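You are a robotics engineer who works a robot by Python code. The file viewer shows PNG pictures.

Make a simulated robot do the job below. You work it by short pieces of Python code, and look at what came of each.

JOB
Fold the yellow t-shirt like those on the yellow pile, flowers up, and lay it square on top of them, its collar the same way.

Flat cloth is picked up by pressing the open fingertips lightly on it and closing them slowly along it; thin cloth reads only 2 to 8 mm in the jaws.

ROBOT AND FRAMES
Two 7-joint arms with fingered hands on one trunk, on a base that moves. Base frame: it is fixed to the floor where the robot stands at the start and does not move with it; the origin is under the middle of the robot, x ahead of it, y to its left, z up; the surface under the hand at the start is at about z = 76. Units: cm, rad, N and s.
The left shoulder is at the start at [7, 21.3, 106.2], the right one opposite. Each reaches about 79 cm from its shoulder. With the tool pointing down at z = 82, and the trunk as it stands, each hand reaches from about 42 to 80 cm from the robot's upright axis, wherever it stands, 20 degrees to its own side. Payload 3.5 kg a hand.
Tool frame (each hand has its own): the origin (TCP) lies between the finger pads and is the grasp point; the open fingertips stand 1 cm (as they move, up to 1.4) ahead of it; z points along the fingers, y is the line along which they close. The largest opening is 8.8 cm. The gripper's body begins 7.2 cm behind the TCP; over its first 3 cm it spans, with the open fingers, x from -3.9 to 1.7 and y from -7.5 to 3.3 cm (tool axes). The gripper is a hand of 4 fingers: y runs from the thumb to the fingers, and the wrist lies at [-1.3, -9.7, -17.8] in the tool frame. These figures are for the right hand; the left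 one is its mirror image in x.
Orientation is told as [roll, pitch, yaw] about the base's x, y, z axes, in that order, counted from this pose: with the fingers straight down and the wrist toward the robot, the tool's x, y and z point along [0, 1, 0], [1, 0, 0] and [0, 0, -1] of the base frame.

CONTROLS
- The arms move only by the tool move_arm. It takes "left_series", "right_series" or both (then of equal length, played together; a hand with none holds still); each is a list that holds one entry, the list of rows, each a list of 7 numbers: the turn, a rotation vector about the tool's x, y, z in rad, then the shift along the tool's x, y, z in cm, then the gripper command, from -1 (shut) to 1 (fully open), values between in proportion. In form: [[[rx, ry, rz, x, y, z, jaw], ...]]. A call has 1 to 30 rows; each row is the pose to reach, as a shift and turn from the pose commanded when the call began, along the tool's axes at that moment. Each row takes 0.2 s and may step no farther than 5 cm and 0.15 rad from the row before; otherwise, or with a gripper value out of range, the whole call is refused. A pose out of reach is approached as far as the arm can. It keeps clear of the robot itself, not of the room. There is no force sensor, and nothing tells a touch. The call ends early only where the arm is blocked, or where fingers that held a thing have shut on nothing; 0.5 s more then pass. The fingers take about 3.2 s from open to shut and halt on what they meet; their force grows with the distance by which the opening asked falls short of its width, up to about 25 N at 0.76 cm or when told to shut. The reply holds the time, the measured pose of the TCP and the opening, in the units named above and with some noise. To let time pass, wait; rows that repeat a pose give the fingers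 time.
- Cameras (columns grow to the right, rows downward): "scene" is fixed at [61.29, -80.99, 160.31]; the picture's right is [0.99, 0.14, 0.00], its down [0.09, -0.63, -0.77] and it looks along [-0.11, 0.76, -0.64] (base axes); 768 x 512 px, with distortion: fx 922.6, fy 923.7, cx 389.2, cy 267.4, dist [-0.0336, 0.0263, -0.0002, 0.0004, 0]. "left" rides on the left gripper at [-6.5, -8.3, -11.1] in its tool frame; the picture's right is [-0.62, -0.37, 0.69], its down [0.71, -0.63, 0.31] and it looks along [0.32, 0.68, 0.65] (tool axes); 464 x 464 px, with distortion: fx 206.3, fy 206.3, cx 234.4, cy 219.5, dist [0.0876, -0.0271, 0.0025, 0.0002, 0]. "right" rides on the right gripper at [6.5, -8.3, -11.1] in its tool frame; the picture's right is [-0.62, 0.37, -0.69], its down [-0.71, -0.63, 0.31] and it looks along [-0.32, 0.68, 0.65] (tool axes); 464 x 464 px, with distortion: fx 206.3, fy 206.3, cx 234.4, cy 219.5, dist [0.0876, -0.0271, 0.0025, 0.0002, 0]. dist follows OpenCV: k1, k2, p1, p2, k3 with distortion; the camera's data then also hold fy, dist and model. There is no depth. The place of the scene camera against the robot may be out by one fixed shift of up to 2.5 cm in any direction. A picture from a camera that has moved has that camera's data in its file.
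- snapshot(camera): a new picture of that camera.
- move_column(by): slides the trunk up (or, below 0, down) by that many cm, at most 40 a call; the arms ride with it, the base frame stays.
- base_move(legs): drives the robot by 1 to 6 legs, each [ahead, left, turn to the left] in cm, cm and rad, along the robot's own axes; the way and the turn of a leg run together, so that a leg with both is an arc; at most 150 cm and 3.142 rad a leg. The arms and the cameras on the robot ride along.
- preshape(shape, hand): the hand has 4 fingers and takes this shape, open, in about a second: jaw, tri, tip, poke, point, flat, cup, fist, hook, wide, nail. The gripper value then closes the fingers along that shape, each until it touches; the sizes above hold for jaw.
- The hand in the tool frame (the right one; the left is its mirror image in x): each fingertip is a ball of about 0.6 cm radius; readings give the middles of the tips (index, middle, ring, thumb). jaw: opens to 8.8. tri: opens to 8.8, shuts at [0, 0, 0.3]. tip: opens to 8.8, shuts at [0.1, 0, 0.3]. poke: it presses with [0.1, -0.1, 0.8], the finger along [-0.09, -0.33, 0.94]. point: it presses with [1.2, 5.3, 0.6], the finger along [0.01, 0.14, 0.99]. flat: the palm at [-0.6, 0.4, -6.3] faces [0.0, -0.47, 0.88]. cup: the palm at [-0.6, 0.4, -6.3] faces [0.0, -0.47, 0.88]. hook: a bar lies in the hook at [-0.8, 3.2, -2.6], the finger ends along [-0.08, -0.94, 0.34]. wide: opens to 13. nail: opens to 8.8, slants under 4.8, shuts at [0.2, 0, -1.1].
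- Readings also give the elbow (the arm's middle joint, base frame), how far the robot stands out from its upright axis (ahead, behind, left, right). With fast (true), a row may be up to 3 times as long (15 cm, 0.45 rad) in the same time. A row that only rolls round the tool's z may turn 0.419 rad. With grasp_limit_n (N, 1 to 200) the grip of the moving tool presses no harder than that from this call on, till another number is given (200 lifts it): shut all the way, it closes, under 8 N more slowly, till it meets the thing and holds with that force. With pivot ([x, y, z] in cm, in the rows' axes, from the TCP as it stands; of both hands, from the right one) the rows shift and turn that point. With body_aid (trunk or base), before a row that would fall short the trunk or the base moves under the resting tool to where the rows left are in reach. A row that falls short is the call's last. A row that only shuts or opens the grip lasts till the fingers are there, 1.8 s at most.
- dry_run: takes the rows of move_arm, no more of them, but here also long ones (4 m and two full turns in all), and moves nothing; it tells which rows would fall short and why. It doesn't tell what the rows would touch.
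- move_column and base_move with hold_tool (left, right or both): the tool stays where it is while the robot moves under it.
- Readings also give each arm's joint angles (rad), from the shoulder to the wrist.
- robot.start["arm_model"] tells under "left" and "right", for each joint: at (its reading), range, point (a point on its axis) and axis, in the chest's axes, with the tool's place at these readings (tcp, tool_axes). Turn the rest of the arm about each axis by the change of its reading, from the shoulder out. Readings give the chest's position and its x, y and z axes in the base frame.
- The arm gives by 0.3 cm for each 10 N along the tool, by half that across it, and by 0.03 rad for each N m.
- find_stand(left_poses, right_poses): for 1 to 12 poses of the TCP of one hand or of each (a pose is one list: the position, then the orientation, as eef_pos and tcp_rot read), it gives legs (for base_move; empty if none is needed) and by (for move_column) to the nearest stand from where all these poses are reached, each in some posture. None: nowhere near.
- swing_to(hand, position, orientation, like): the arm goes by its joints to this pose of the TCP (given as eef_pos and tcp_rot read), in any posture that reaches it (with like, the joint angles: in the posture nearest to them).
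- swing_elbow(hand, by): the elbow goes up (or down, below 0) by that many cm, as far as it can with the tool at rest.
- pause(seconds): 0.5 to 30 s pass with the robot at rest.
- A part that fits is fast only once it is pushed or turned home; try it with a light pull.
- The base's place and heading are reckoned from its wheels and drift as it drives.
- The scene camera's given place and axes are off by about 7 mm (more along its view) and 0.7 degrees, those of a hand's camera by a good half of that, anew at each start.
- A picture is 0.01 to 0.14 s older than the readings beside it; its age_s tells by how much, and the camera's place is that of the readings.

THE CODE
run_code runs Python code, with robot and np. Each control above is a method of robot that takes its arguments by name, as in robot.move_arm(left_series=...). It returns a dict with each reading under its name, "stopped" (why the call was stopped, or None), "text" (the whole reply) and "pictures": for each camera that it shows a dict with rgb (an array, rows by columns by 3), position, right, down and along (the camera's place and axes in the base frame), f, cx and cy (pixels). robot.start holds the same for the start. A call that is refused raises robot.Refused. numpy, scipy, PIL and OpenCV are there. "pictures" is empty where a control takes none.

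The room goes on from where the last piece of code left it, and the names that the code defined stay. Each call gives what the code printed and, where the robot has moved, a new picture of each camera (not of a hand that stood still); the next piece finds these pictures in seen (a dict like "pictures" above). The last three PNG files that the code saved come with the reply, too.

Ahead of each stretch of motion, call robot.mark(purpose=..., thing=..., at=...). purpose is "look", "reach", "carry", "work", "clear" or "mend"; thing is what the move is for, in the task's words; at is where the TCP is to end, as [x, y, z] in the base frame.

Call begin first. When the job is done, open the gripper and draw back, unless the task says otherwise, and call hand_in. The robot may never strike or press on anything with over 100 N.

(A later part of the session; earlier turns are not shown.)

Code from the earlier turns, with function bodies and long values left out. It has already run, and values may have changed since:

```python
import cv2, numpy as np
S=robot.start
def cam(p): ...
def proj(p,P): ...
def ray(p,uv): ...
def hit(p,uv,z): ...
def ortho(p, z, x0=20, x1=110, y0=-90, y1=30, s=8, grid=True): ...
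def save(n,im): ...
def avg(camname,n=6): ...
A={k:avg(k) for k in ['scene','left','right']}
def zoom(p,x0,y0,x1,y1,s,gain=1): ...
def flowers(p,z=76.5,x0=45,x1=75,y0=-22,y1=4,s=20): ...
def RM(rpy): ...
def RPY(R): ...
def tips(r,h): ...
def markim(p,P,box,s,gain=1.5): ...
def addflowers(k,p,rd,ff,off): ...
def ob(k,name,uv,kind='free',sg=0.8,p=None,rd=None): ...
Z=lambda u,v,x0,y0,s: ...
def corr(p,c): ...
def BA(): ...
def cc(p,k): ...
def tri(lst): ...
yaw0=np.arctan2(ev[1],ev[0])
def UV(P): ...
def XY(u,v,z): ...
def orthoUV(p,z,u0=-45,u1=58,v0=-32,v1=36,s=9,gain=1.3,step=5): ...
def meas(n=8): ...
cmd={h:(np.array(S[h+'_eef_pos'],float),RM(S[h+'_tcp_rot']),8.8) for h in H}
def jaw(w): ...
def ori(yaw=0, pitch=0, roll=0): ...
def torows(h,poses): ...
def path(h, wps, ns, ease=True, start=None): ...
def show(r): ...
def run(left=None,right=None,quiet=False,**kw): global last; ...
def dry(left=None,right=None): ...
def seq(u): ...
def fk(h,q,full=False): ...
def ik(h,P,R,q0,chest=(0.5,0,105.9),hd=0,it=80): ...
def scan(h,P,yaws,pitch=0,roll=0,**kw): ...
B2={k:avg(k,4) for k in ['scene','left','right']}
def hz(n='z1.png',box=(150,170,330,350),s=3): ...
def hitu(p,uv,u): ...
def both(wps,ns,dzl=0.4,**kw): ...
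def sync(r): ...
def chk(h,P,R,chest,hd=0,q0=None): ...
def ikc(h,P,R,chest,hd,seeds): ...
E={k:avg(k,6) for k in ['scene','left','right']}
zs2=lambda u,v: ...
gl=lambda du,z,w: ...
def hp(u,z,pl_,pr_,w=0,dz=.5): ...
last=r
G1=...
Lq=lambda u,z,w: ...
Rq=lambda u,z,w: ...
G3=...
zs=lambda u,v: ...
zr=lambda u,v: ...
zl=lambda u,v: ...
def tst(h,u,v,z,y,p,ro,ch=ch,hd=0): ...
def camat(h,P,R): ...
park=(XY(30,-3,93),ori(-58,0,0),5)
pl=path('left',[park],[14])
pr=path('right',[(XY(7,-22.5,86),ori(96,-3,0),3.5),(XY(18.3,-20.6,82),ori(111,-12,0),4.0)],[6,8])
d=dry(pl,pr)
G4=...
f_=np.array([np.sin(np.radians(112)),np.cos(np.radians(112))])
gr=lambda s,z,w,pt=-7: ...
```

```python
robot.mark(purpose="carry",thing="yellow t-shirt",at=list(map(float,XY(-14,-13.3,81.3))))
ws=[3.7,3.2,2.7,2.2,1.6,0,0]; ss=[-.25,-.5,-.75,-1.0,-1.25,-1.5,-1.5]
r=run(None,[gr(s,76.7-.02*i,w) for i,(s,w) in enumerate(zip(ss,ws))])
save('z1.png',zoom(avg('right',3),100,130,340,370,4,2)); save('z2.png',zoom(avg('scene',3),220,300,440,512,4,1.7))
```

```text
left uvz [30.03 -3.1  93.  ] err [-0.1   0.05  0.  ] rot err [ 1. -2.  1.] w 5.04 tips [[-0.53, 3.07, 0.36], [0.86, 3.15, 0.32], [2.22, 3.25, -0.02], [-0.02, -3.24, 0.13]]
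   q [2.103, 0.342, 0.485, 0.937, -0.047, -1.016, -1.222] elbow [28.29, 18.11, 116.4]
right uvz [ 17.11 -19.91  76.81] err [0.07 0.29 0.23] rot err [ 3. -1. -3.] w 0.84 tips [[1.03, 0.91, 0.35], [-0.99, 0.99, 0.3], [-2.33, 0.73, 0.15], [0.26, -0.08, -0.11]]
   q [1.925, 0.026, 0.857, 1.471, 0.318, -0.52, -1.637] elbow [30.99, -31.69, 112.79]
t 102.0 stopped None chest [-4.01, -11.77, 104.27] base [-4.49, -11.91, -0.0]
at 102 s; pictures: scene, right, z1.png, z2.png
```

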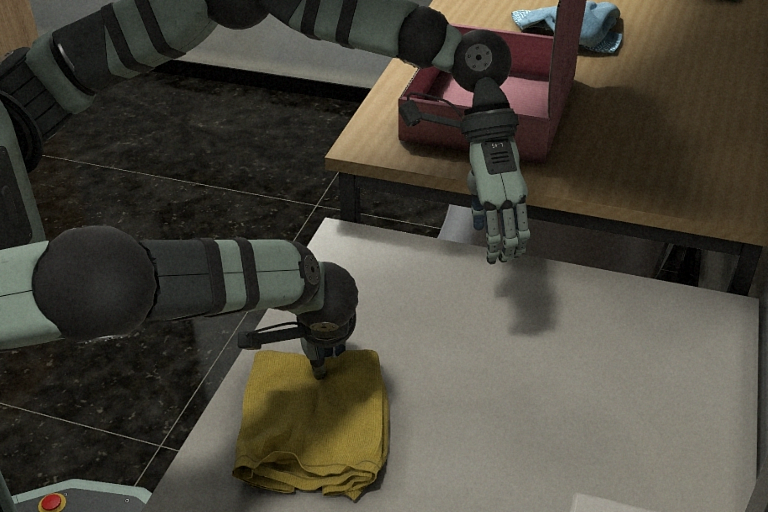

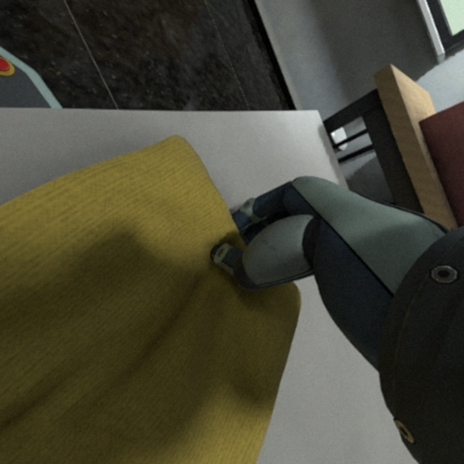

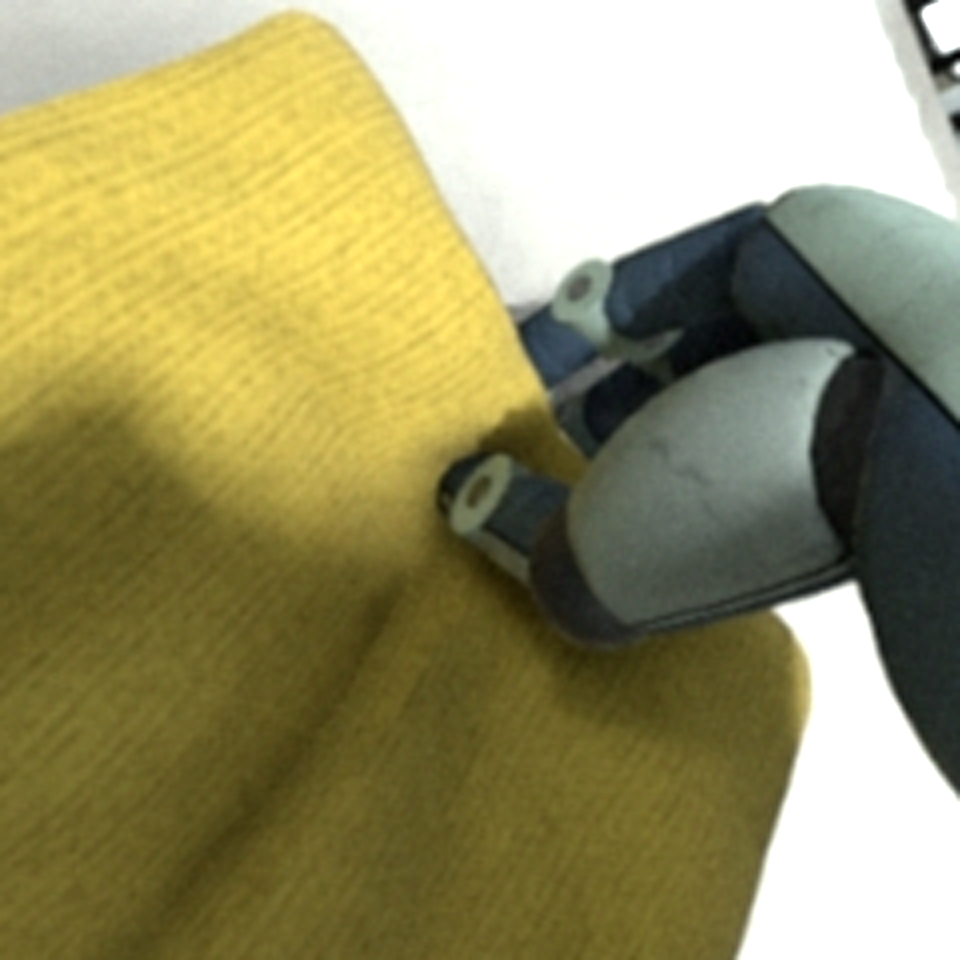

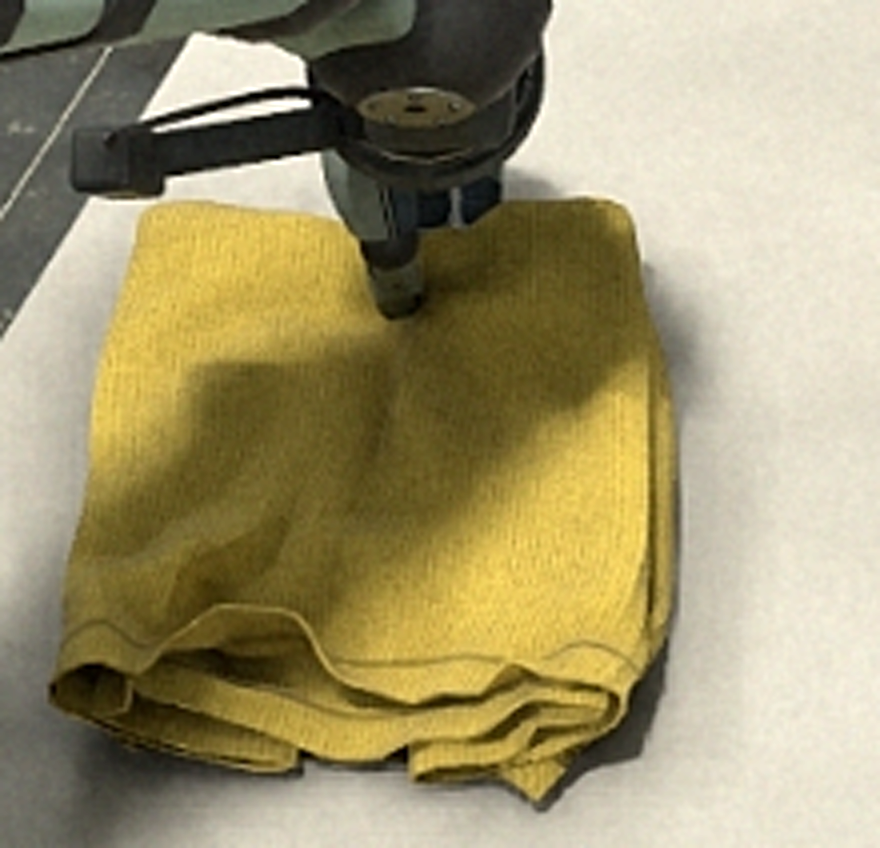

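```python
pr=path('right',[gr(-1.8,80,0),gr(-4.5,90,0,-4),(XY(9.5,-16.5,100.5),ori(100,0,0),0)],[4,6,7])
d=dry(None,pr)
if 'short' not in d['text']:
    r=run(None,pr); save('z1.png',zoom(avg('scene',3),200,200,480,512,3.2,1.7)); save('z2.png',zoom(avg('right',3),0,100,364,464,2.7,1.8))
```

```text
every row is in reach
right fingertips at the last pose, as now bent (base frame): [[43.0, -11.6, 100.1], [44.5, -11.6, 100.2], [46.0, -12.0, 100.4], [43.6, -12.7, 100.6]]
left uvz [29.95 -3.09 92.97] err [-0.1  -0.03 -0.03] rot err [ 2. -1.  1.] w 5.04 tips [[-0.53, 3.07, 0.36], [0.86, 3.15, 0.32], [2.22, 3.25, -0.02], [-0.02, -3.24, 0.13]]
   q [2.103, 0.342, 0.485, 0.937, -0.047, -1.016, -1.222] elbow [28.29, 18.11, 116.4]
right uvz [  9.57 -16.48 100.49] err [ 0.03  0.06 -0.01] rot err [-4. -0. -1.] w 0.36 tips [[0.61, 1.0, 0.35], [-0.96, 0.91, 0.3], [-2.23, 0.3, 0.13], [0.09, -0.08, -0.02]]
   q [2.361, 0.375, 0.991, 1.555, 0.443, -0.866, -1.438] elbow [23.7, -41.7, 123.31]
t 108.5 stopped None chest [-3.97, -11.83, 104.29] base [-4.49, -11.92, -0.0]
at 109 s; pictures: scene, right, z1.png, z2.png
```

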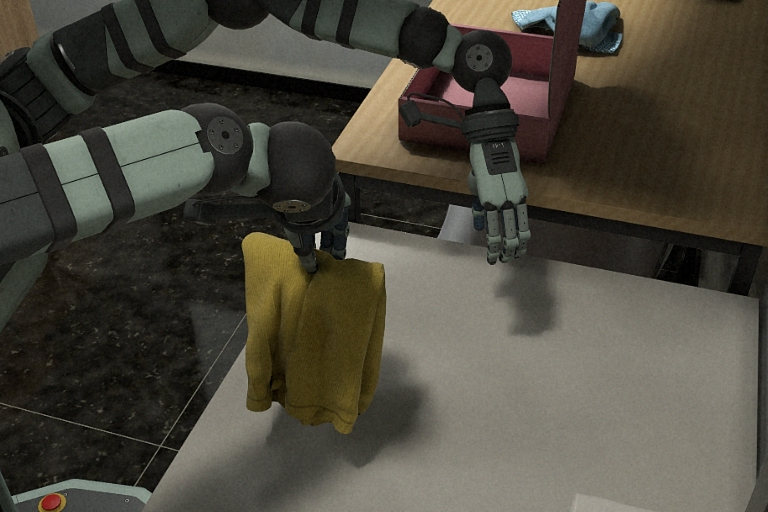

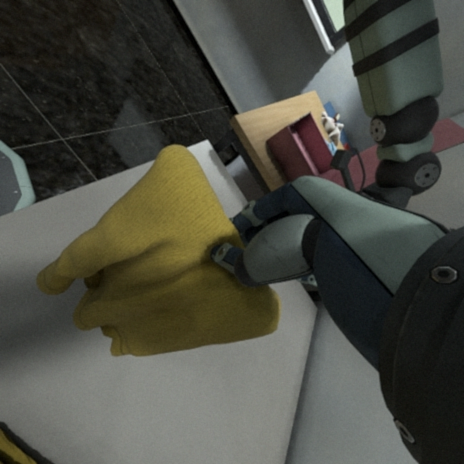

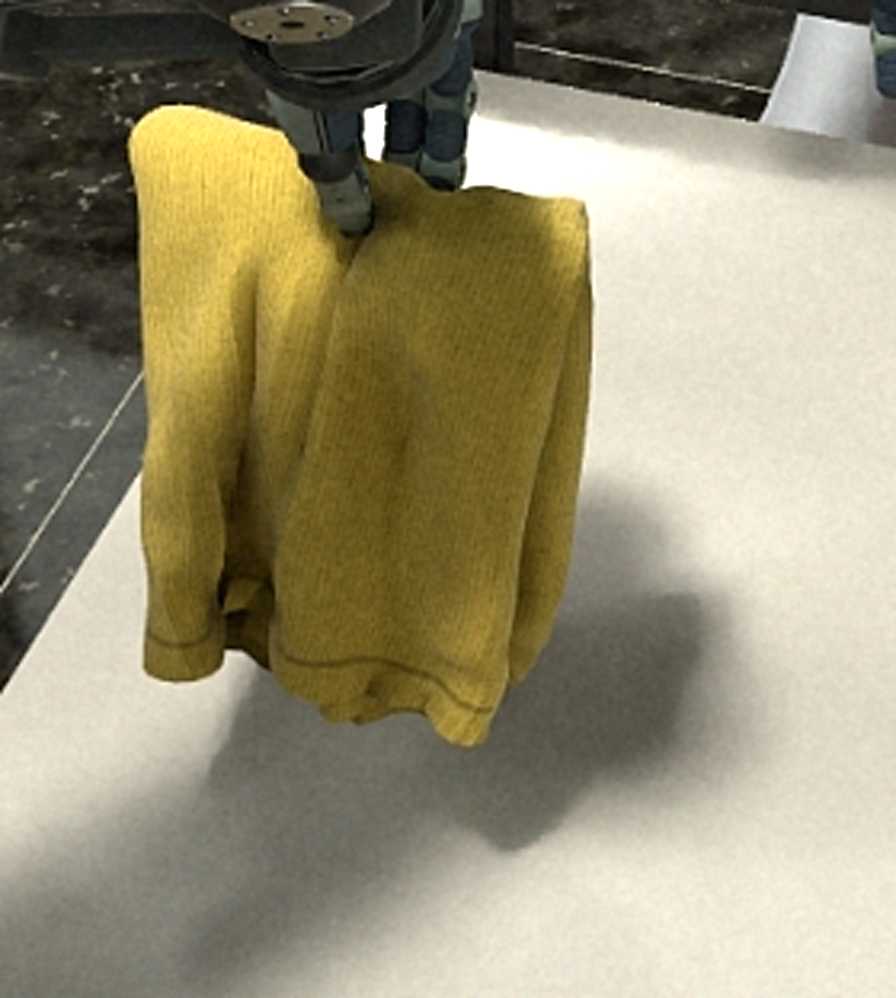

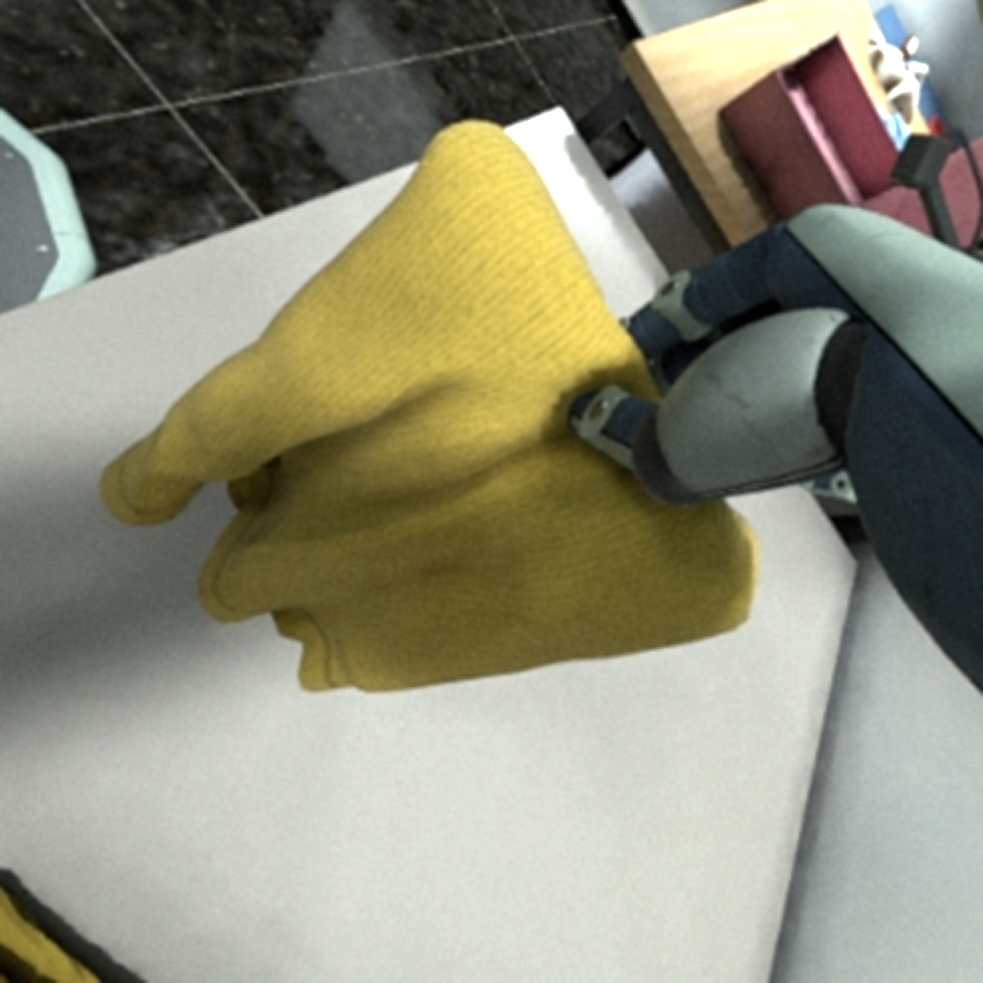

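```python
pr=path('right',[(XY(-2,-7,102),ori(50,8,0),0),(XY(-13.8,4,102),ori(2,20,0),0)],[10,10])
d=dry(None,pr)
if 'short' not in d['text']:
    r=run(None,pr); G5={k:avg(k,4) for k in ['left','right']}
    save('z1.png',zoom(G5['left'],110,0,400,160,3.6,1.8)); save('z2.png',zoom(G5['right'],0,100,364,464,2.7,1.8)); save('z3.png',orthoUV(cc(G5['right'],'right'),79.2,-30,5,-22,16,22))
```

```text
every row is in reach
right fingertips at the last pose, as now bent (base frame): [[61.3, -38.4, 102.0], [60.9, -39.8, 102.1], [60.1, -41.1, 102.0], [60.1, -38.6, 102.0]]
left uvz [29.88 -3.05 92.99] err [-0.07 -0.11 -0.01] rot err [ 2. -1.  1.] w 5.04 tips [[-0.53, 3.07, 0.36], [0.86, 3.15, 0.32], [2.22, 3.25, -0.02], [-0.02, -3.24, 0.13]]
   q [2.103, 0.342, 0.485, 0.939, -0.047, -1.016, -1.223] elbow [28.3, 18.1, 116.51]
right uvz [-13.64   3.93 102.02] err [-0.04  0.16  0.02] rot err [-3.  1.  2.] w 0.24 tips [[0.52, 0.89, 0.4], [-0.96, 0.91, 0.3], [-2.25, 0.16, 0.09], [0.02, -0.04, -0.01]]
   q [2.426, 0.67, 0.833, 1.614, 0.836, 0.202, -0.565] elbow [20.1, -49.82, 121.5]
t 115.6 stopped None chest [-3.97, -11.88, 104.31] base [-4.49, -11.92, -0.0]
at 116 s; pictures: scene, right, z1.png, z2.png, z3.png
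```

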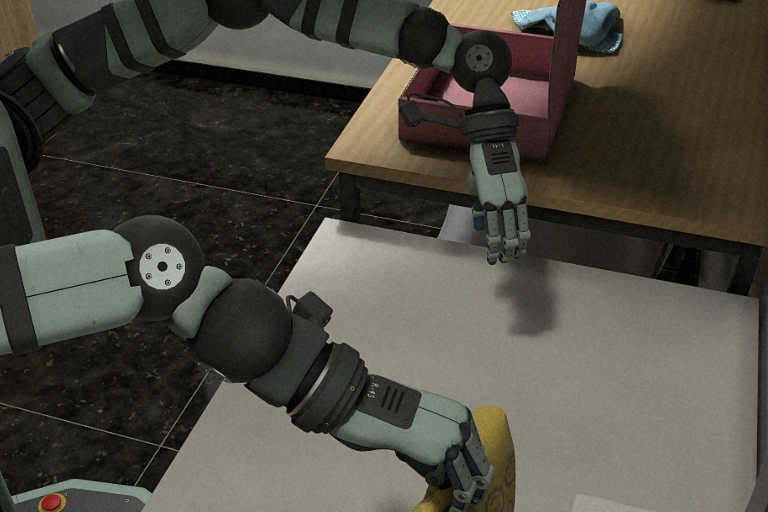

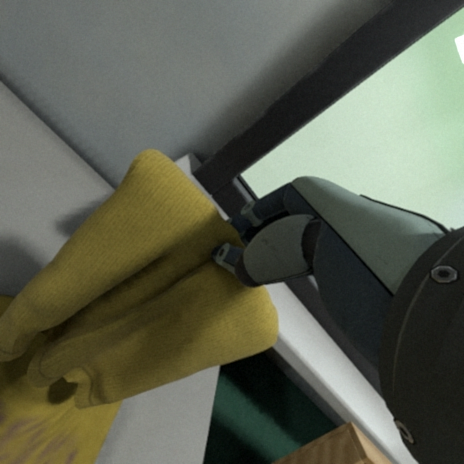

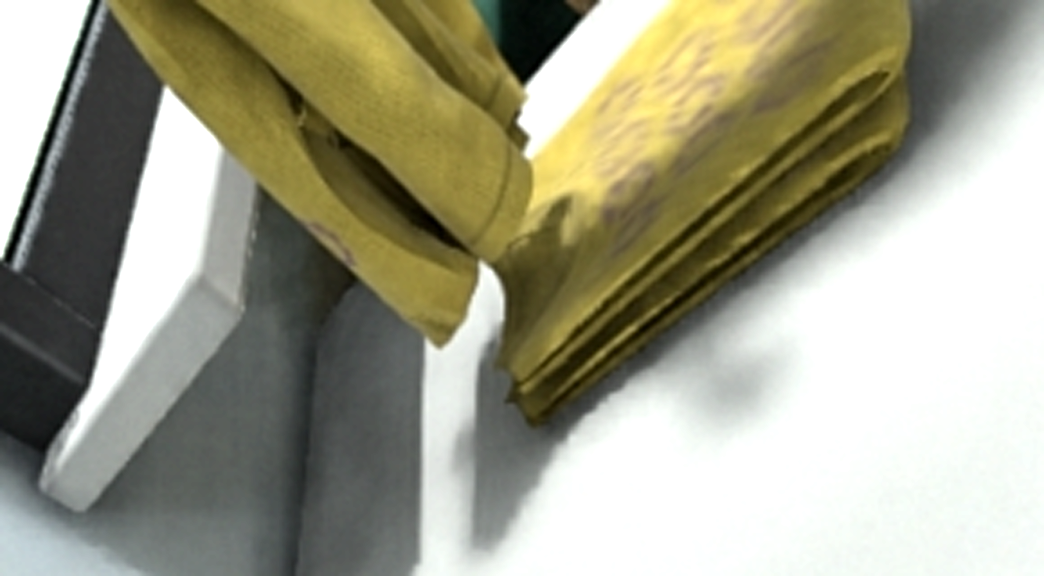

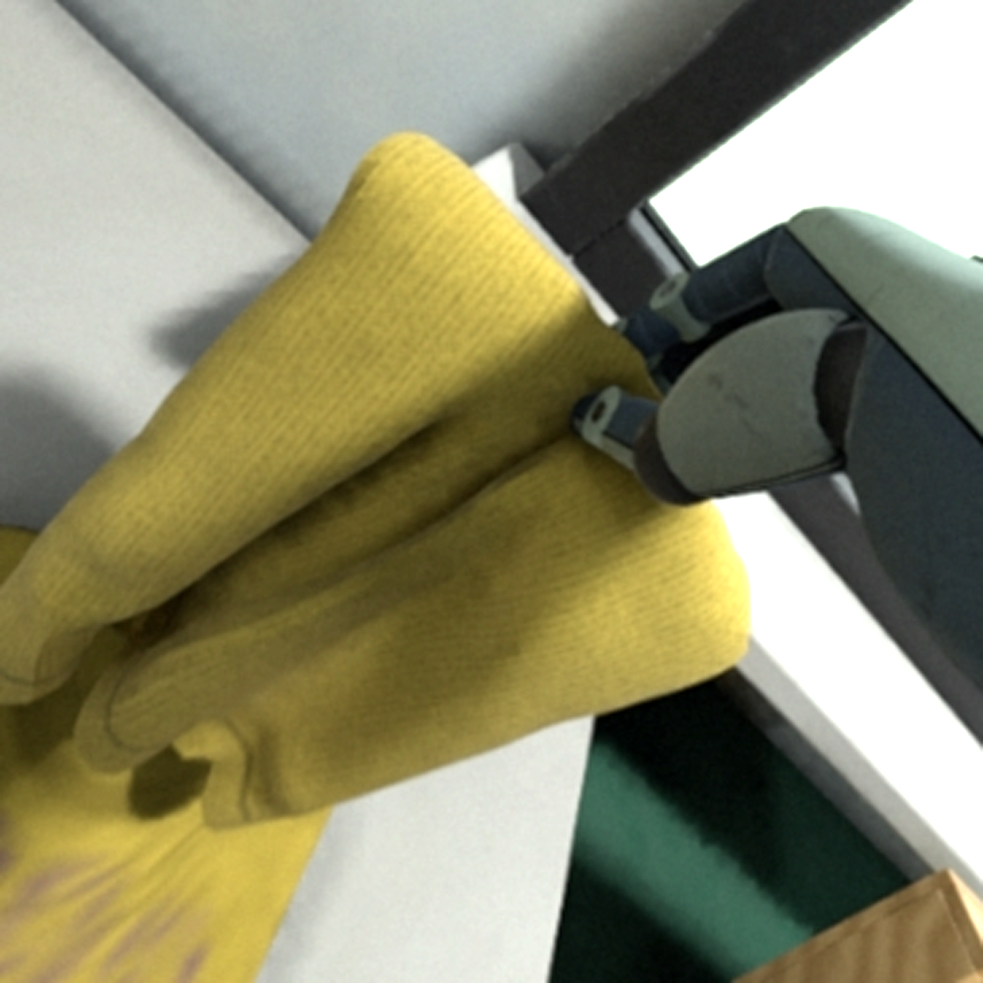

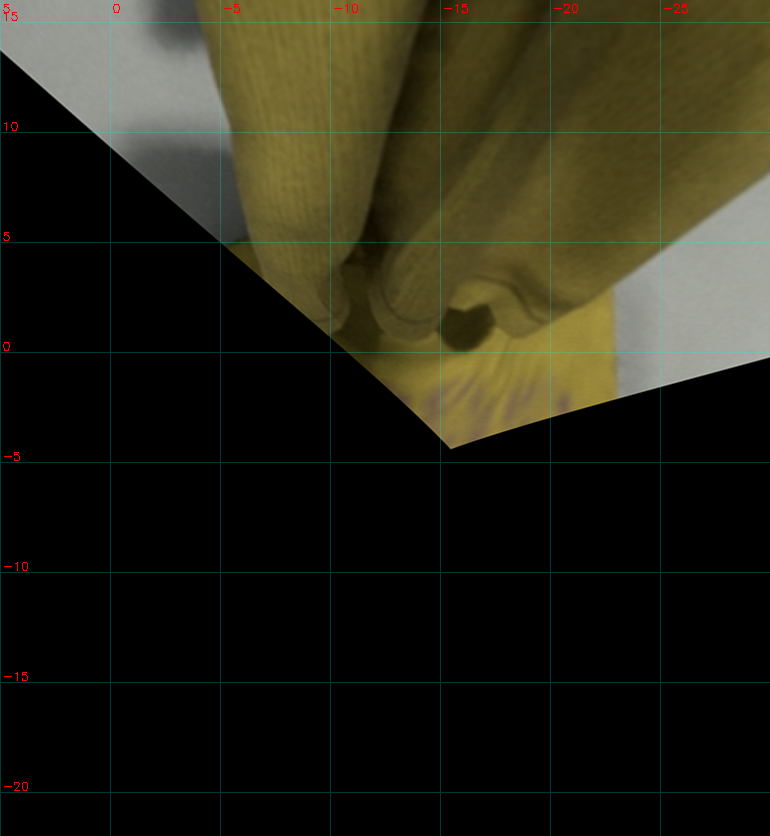

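```python
lc,rc=[cc(G5[k],k) for k in ['left','right']]
zl=lambda u,v:Z(u,v,110,0,3.6); zr=lambda u,v:Z(u,v,0,100,2.7)
for n,o in [('left ridge',[(lc,zl(530,165)),(rc,zr(15,700))]),('mid ridge',[(lc,zl(524,100)),(rc,zr(100,770))]),('right corner',[(lc,zl(527,140)),(rc,zr(215,825))])]:
    X,e=tri(o); print(n,UV(X),e)
print('collar corner',hitu(lc,[zl(440,345),zl(478,262),zl(330,240)],-8.5))
# pile, seen from the left hand in several pictures
for nm,p,uv in [('G4',cc(G4['left'],'left'),[Z(146,123,200,0,3),Z(137,40,200,0,3)])]: pass
X,e=tri([(cc(G4['left'],'left'),(248.5,101.5)),(cc(B2['right'],'right'),Z(578,190,200,350,6)),(cc(A['right'],'right'),Z(682,188,60,200,5))]); print(UV(X),e)
save('z1.png',np.hstack([orthoUV(cc(G4['left'],'left'),79.2,-27,0,-18,12,18),orthoUV(cc(G1['left'],'left'),79.2,-27,0,-18,12,18)]))
save('z2.png',np.hstack([orthoUV(cc(E['right'],'right'),79.2,-27,0,-18,12,18),orthoUV(cc(G3['left'],'left'),79.2,-27,0,-18,12,18)]))
```

```text
left ridge [-9.65 -0.72 84.83] [array([-0.3,  0.2]), array([-0.7,  0.9])]
mid ridge [-12.5   -1.34  85.83] [array([-0.1,  0.1]), array([-0.2,  0.3])]
right corner [-17.42   0.39  82.39] [array([ 2.4, -2.1]), array([ 4.1, -7.7])]
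collar corner [[-8.5   8.05 82.18]
 [-8.5   3.46 83.93]
 [-8.5   8.18 89.99]]
[-8.27  6.53 78.99] [array([-1.6, -0.1]), array([-2.4,  1.1]), array([-0.3,  0.5])]
at 116 s; pictures: z1.png, z2.png
```

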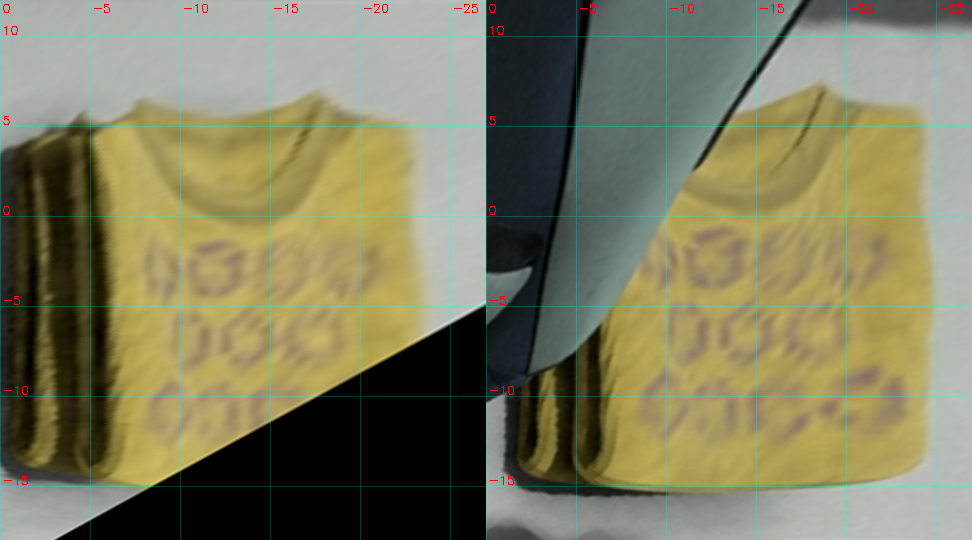

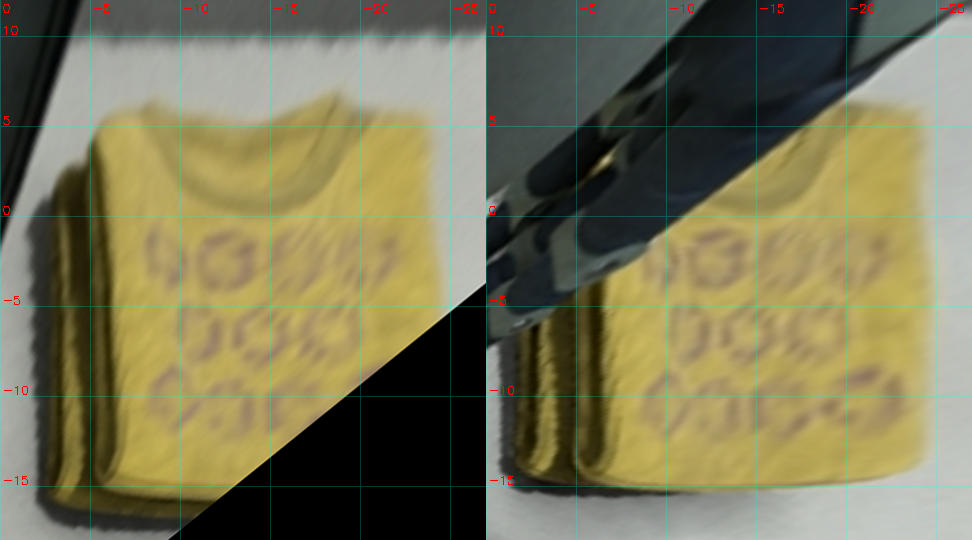

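```python
Q=lambda v,z,pt,w=0,u=-13.9,y=2:(XY(u,v,z),ori(y,pt,0),w)
d=dry(None,[Q(8.5,97.5,20),Q(-5,94.5,25),Q(-10.5,88,30),Q(-12.5,81.3,35),Q(-16,81,35)])
pr=path('right',[Q(8.6,100.5,20),Q(8.3,97.2,20),Q(2,96.8,22),Q(-5,94,26)],[4,3,5,5])
d=dry(None,pr)
if 'short' not in d['text']:
    r=run(None,pr); G6={k:avg(k,4) for k in ['left','right']}
    save('z1.png',zoom(G6['left'],130,0,400,150,3.8,1.8)); save('z2.png',zoom(G6['right'],0,100,364,464,2.7,1.8))
```

```text
every row is in reach
right fingertips at the last pose, as now bent (base frame): [[41.5, -35.3, 81.2], [41.2, -36.8, 81.2], [40.4, -38.0, 81.1], [40.3, -35.7, 81.0]]
every row is in reach
right fingertips at the last pose, as now bent (base frame): [[52.3, -37.1, 94.1], [52.0, -38.5, 94.0], [51.2, -39.7, 94.1], [51.2, -37.4, 94.0]]
left uvz [29.88 -3.06 93.  ] err [-0.08 -0.11  0.  ] rot err [ 2. -1.  1.] w 5.04 tips [[-0.53, 3.07, 0.36], [0.86, 3.15, 0.32], [2.22, 3.25, -0.02], [-0.02, -3.24, 0.13]]
   q [2.103, 0.342, 0.485, 0.935, -0.045, -1.019, -1.222] elbow [28.3, 18.1, 116.4]
right uvz [-13.74  -5.03  94.07] err [-0.    0.16  0.07] rot err [-3. -1. -1.] w 0.24 tips [[0.52, 0.89, 0.4], [-0.98, 0.81, 0.45], [-2.25, 0.16, 0.09], [0.02, -0.04, -0.01]]
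   q [2.454, 0.852, 0.738, 2.171, 0.853, 0.677, -0.344] elbow [17.5, -54.1, 119.0]
t 121.2 stopped None chest [-4.02, -11.89, 104.21] base [-4.49, -11.92, -0.0]
at 121 s; pictures: scene, right, z1.png, z2.png
```

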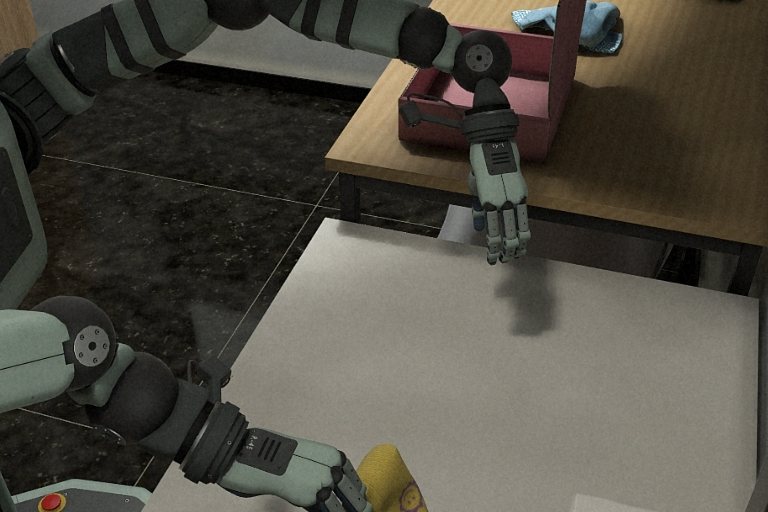

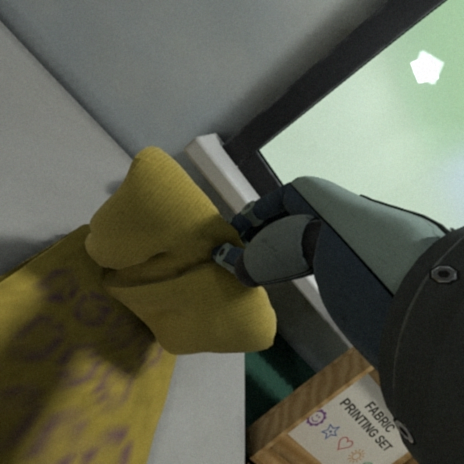

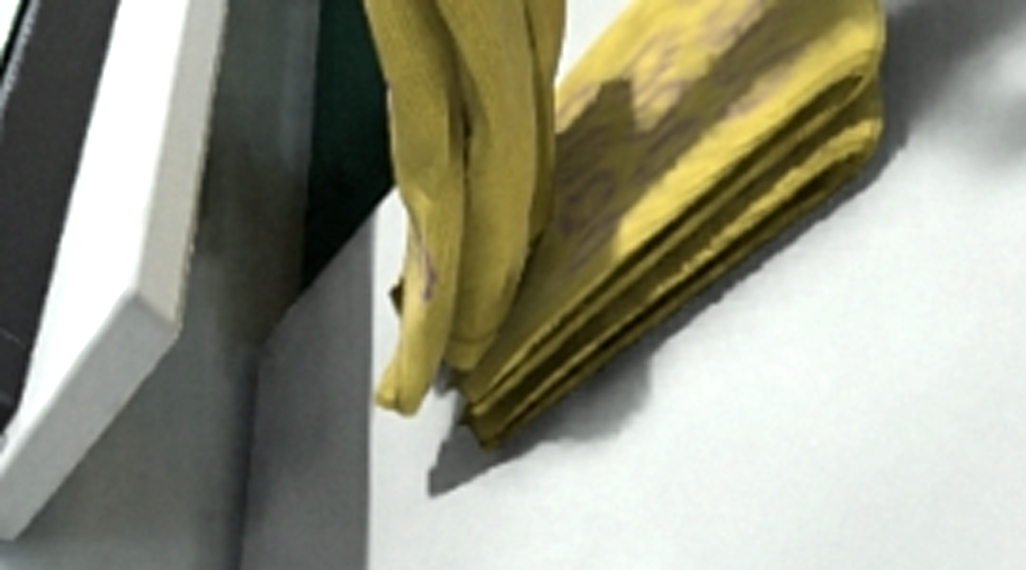

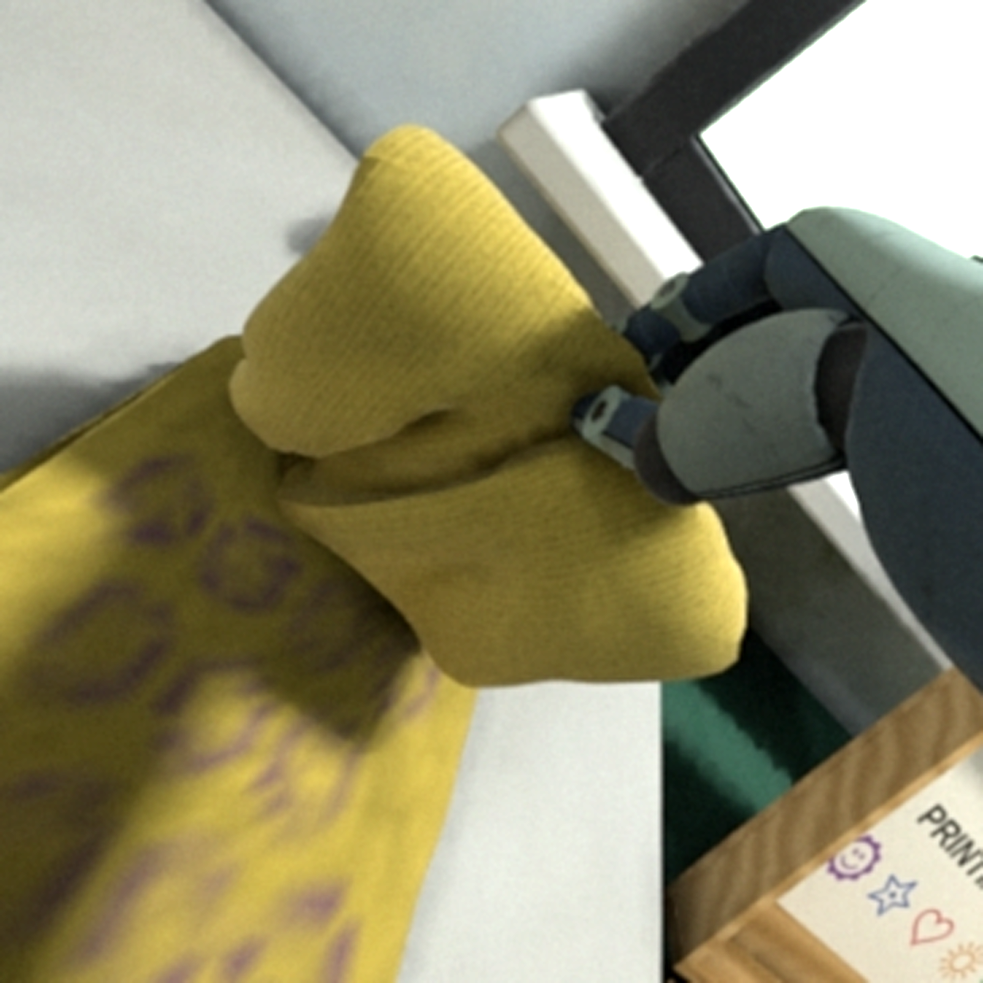

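```python
pr=path('right',[Q(-9.8,88.5,31),Q(-12.3,82,38)],[6,7])
d=dry(None,pr)
if 'short' not in d['text']:
    r=run(None,pr); G7={k:avg(k,4) for k in ['left','right']}
    save('z1.png',zoom(G7['left'],190,0,410,150,4.6,1.8)); save('z2.png',zoom(G7['right'],0,50,364,414,2.7,1.8)); save('z3.png',orthoUV(cc(G7['left'],'left'),81,-27,3,-20,14,24))
```

```text
every row is in reach
right fingertips at the last pose, as now bent (base frame): [[45.1, -35.9, 82.3], [44.8, -37.4, 82.2], [44.0, -38.6, 82.1], [44.0, -36.3, 82.0]]
left uvz [29.96 -3.07 92.99] err [-0.08 -0.03 -0.01] rot err [ 2. -1.  1.] w 5.04 tips [[-0.53, 3.07, 0.36], [0.86, 3.15, 0.32], [2.22, 3.25, -0.02], [-0.02, -3.24, 0.13]]
   q [2.103, 0.342, 0.485, 0.937, -0.047, -1.016, -1.223] elbow [28.3, 18.1, 116.4]
right uvz [-13.67 -12.32  82.17] err [0.02 0.23 0.17] rot err [-4. -3. -1.] w 0.19 tips [[0.52, 0.89, 0.4], [-1.09, 0.7, 0.42], [-2.25, 0.16, 0.09], [0.02, -0.04, -0.01]]
   q [2.189, -0.019, -0.204, 2.402, -0.405, 1.513, -0.232] elbow [28.31, -33.2, 119.09]
t 124.6 stopped None chest [-4.01, -11.79, 104.29] base [-4.49, -11.92, -0.0]
at 125 s; pictures: scene, right, z1.png, z2.png, z3.png
```

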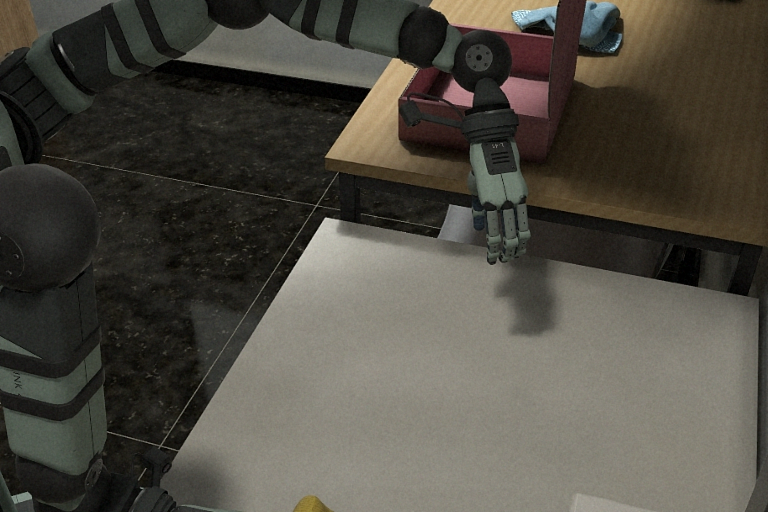

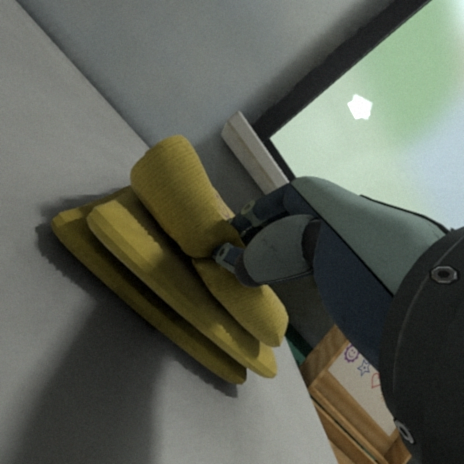

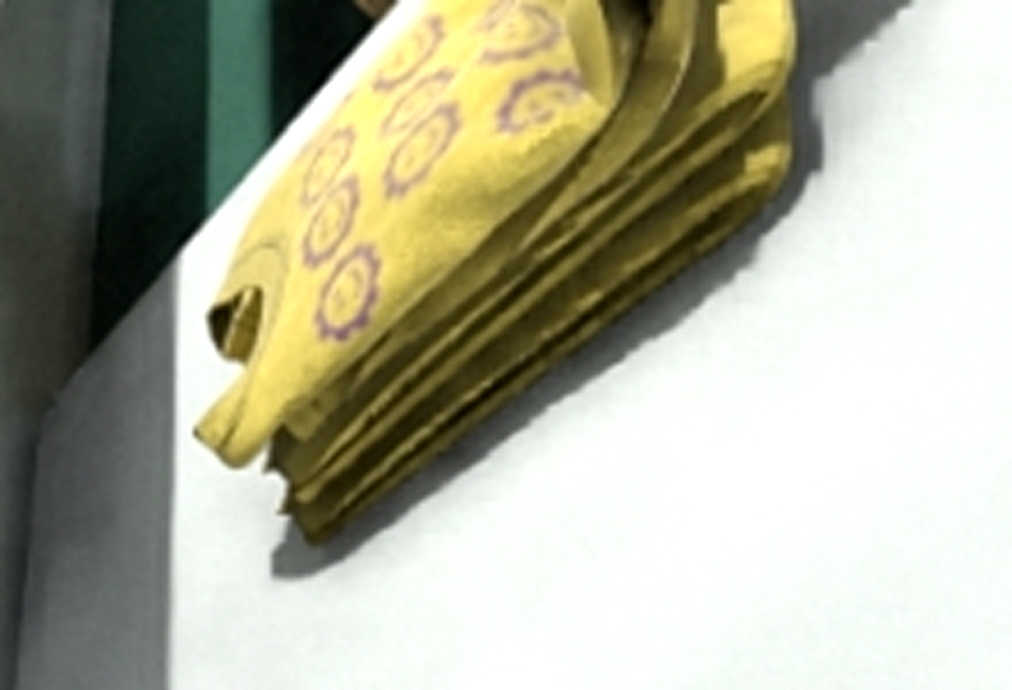

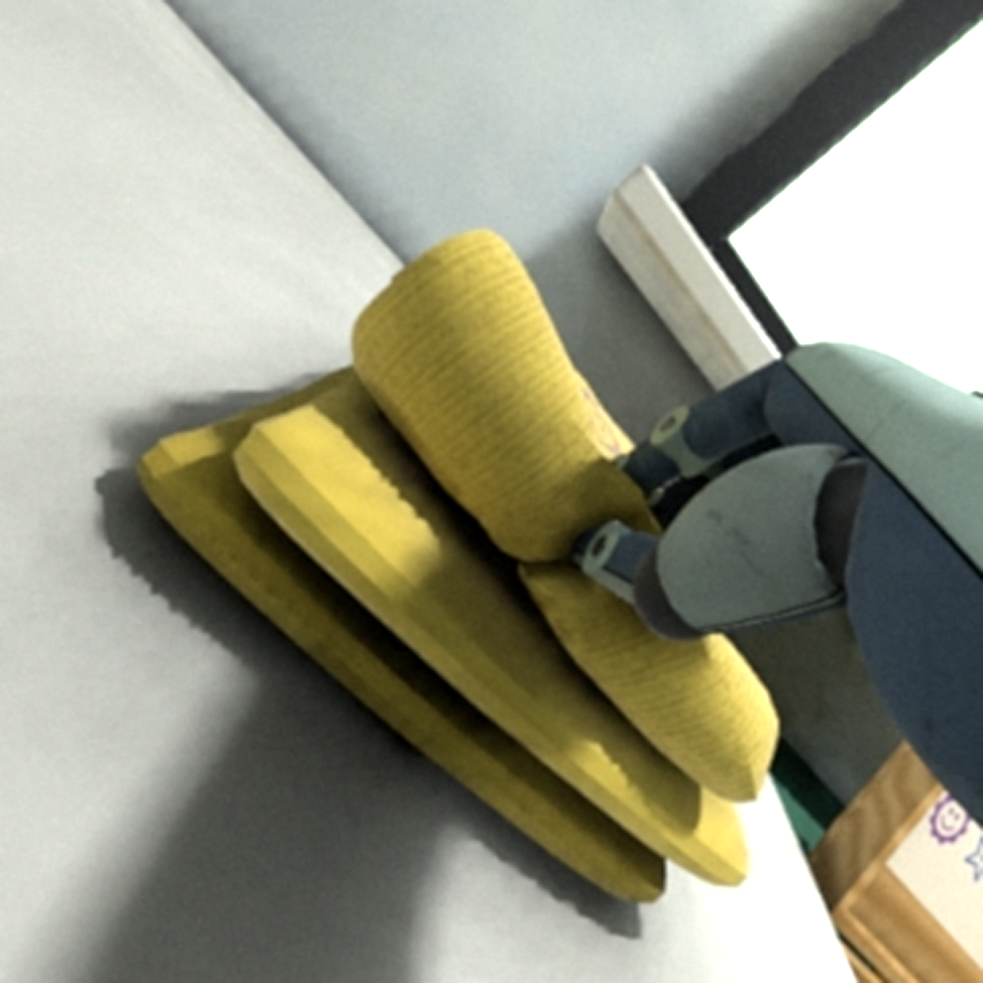

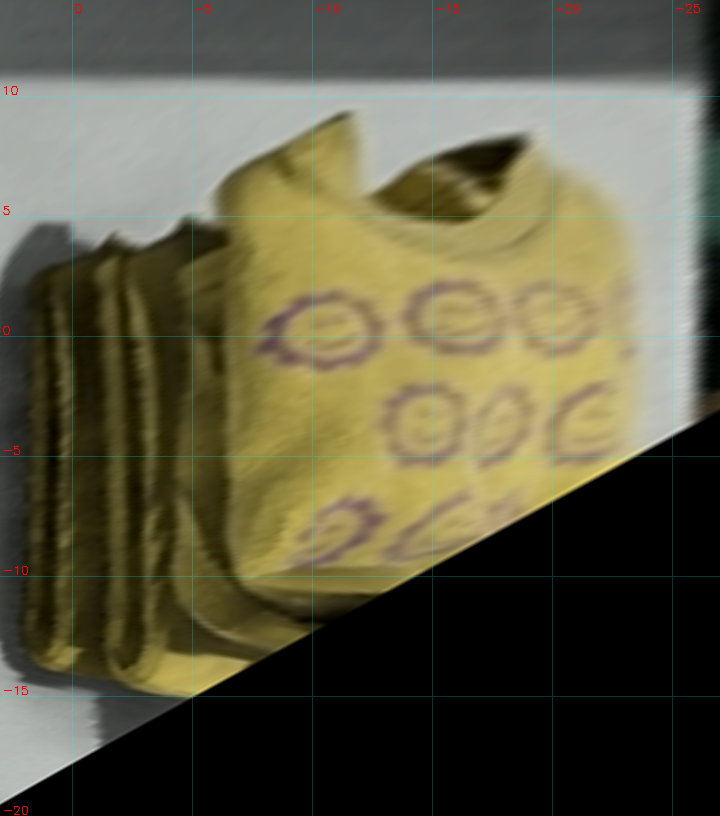

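```python
for pt in (52,48,44,40):
    pr=path('right',[Q(-14.4,81.2,pt)],[7])
    d=robot.dry_run(right_series=[torows('right',pr)]); print(pt,d['text'][:160])
    if 'short' not in d['text']: break
if 'short' not in d['text']:
    r=run(None,pr); G8={k:avg(k,4) for k in ['left','right']}
    save('z1.png',zoom(G8['left'],190,0,410,150,4.6,1.8)); save('z2.png',zoom(G8['right'],0,50,364,414,2.7,1.8)); save('z3.png',orthoUV(cc(G8['left'],'left'),81.5,-27,3,-20,14,24))
```

```text
52 every row is in reach
right fingertips at the last pose, as now bent (base frame): [[42.9, -35.6, 81.7], [42.7, -37.2, 81.6], [41.9, -38.3, 81.3], [41.9, -36.0,
left uvz [29.96 -3.07 92.99] err [-0.08 -0.03 -0.01] rot err [ 2. -1.  1.] w 5.04 tips [[-0.53, 3.07, 0.36], [0.86, 3.15, 0.32], [2.22, 3.25, -0.02], [-0.02, -3.24, 0.13]]
   q [2.103, 0.342, 0.485, 0.937, -0.047, -1.016, -1.223] elbow [28.3, 18.1, 116.4]
right uvz [-13.67 -14.44  81.41] err [0.   0.23 0.21] rot err [-7.  0. -2.] w 0.19 tips [[0.52, 0.89, 0.4], [-1.09, 0.7, 0.42], [-2.35, 0.25, 0.1], [0.02, -0.04, -0.01]]
   q [1.937, -0.093, -0.197, 2.375, -0.346, 1.979, -0.105] elbow [31.11, -31.0, 112.2]
t 128.6 stopped None chest [-4.0, -11.79, 104.29] base [-4.49, -11.92, -0.0]
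at 129 s; pictures: scene, right, z1.png, z2.png, z3.png
```

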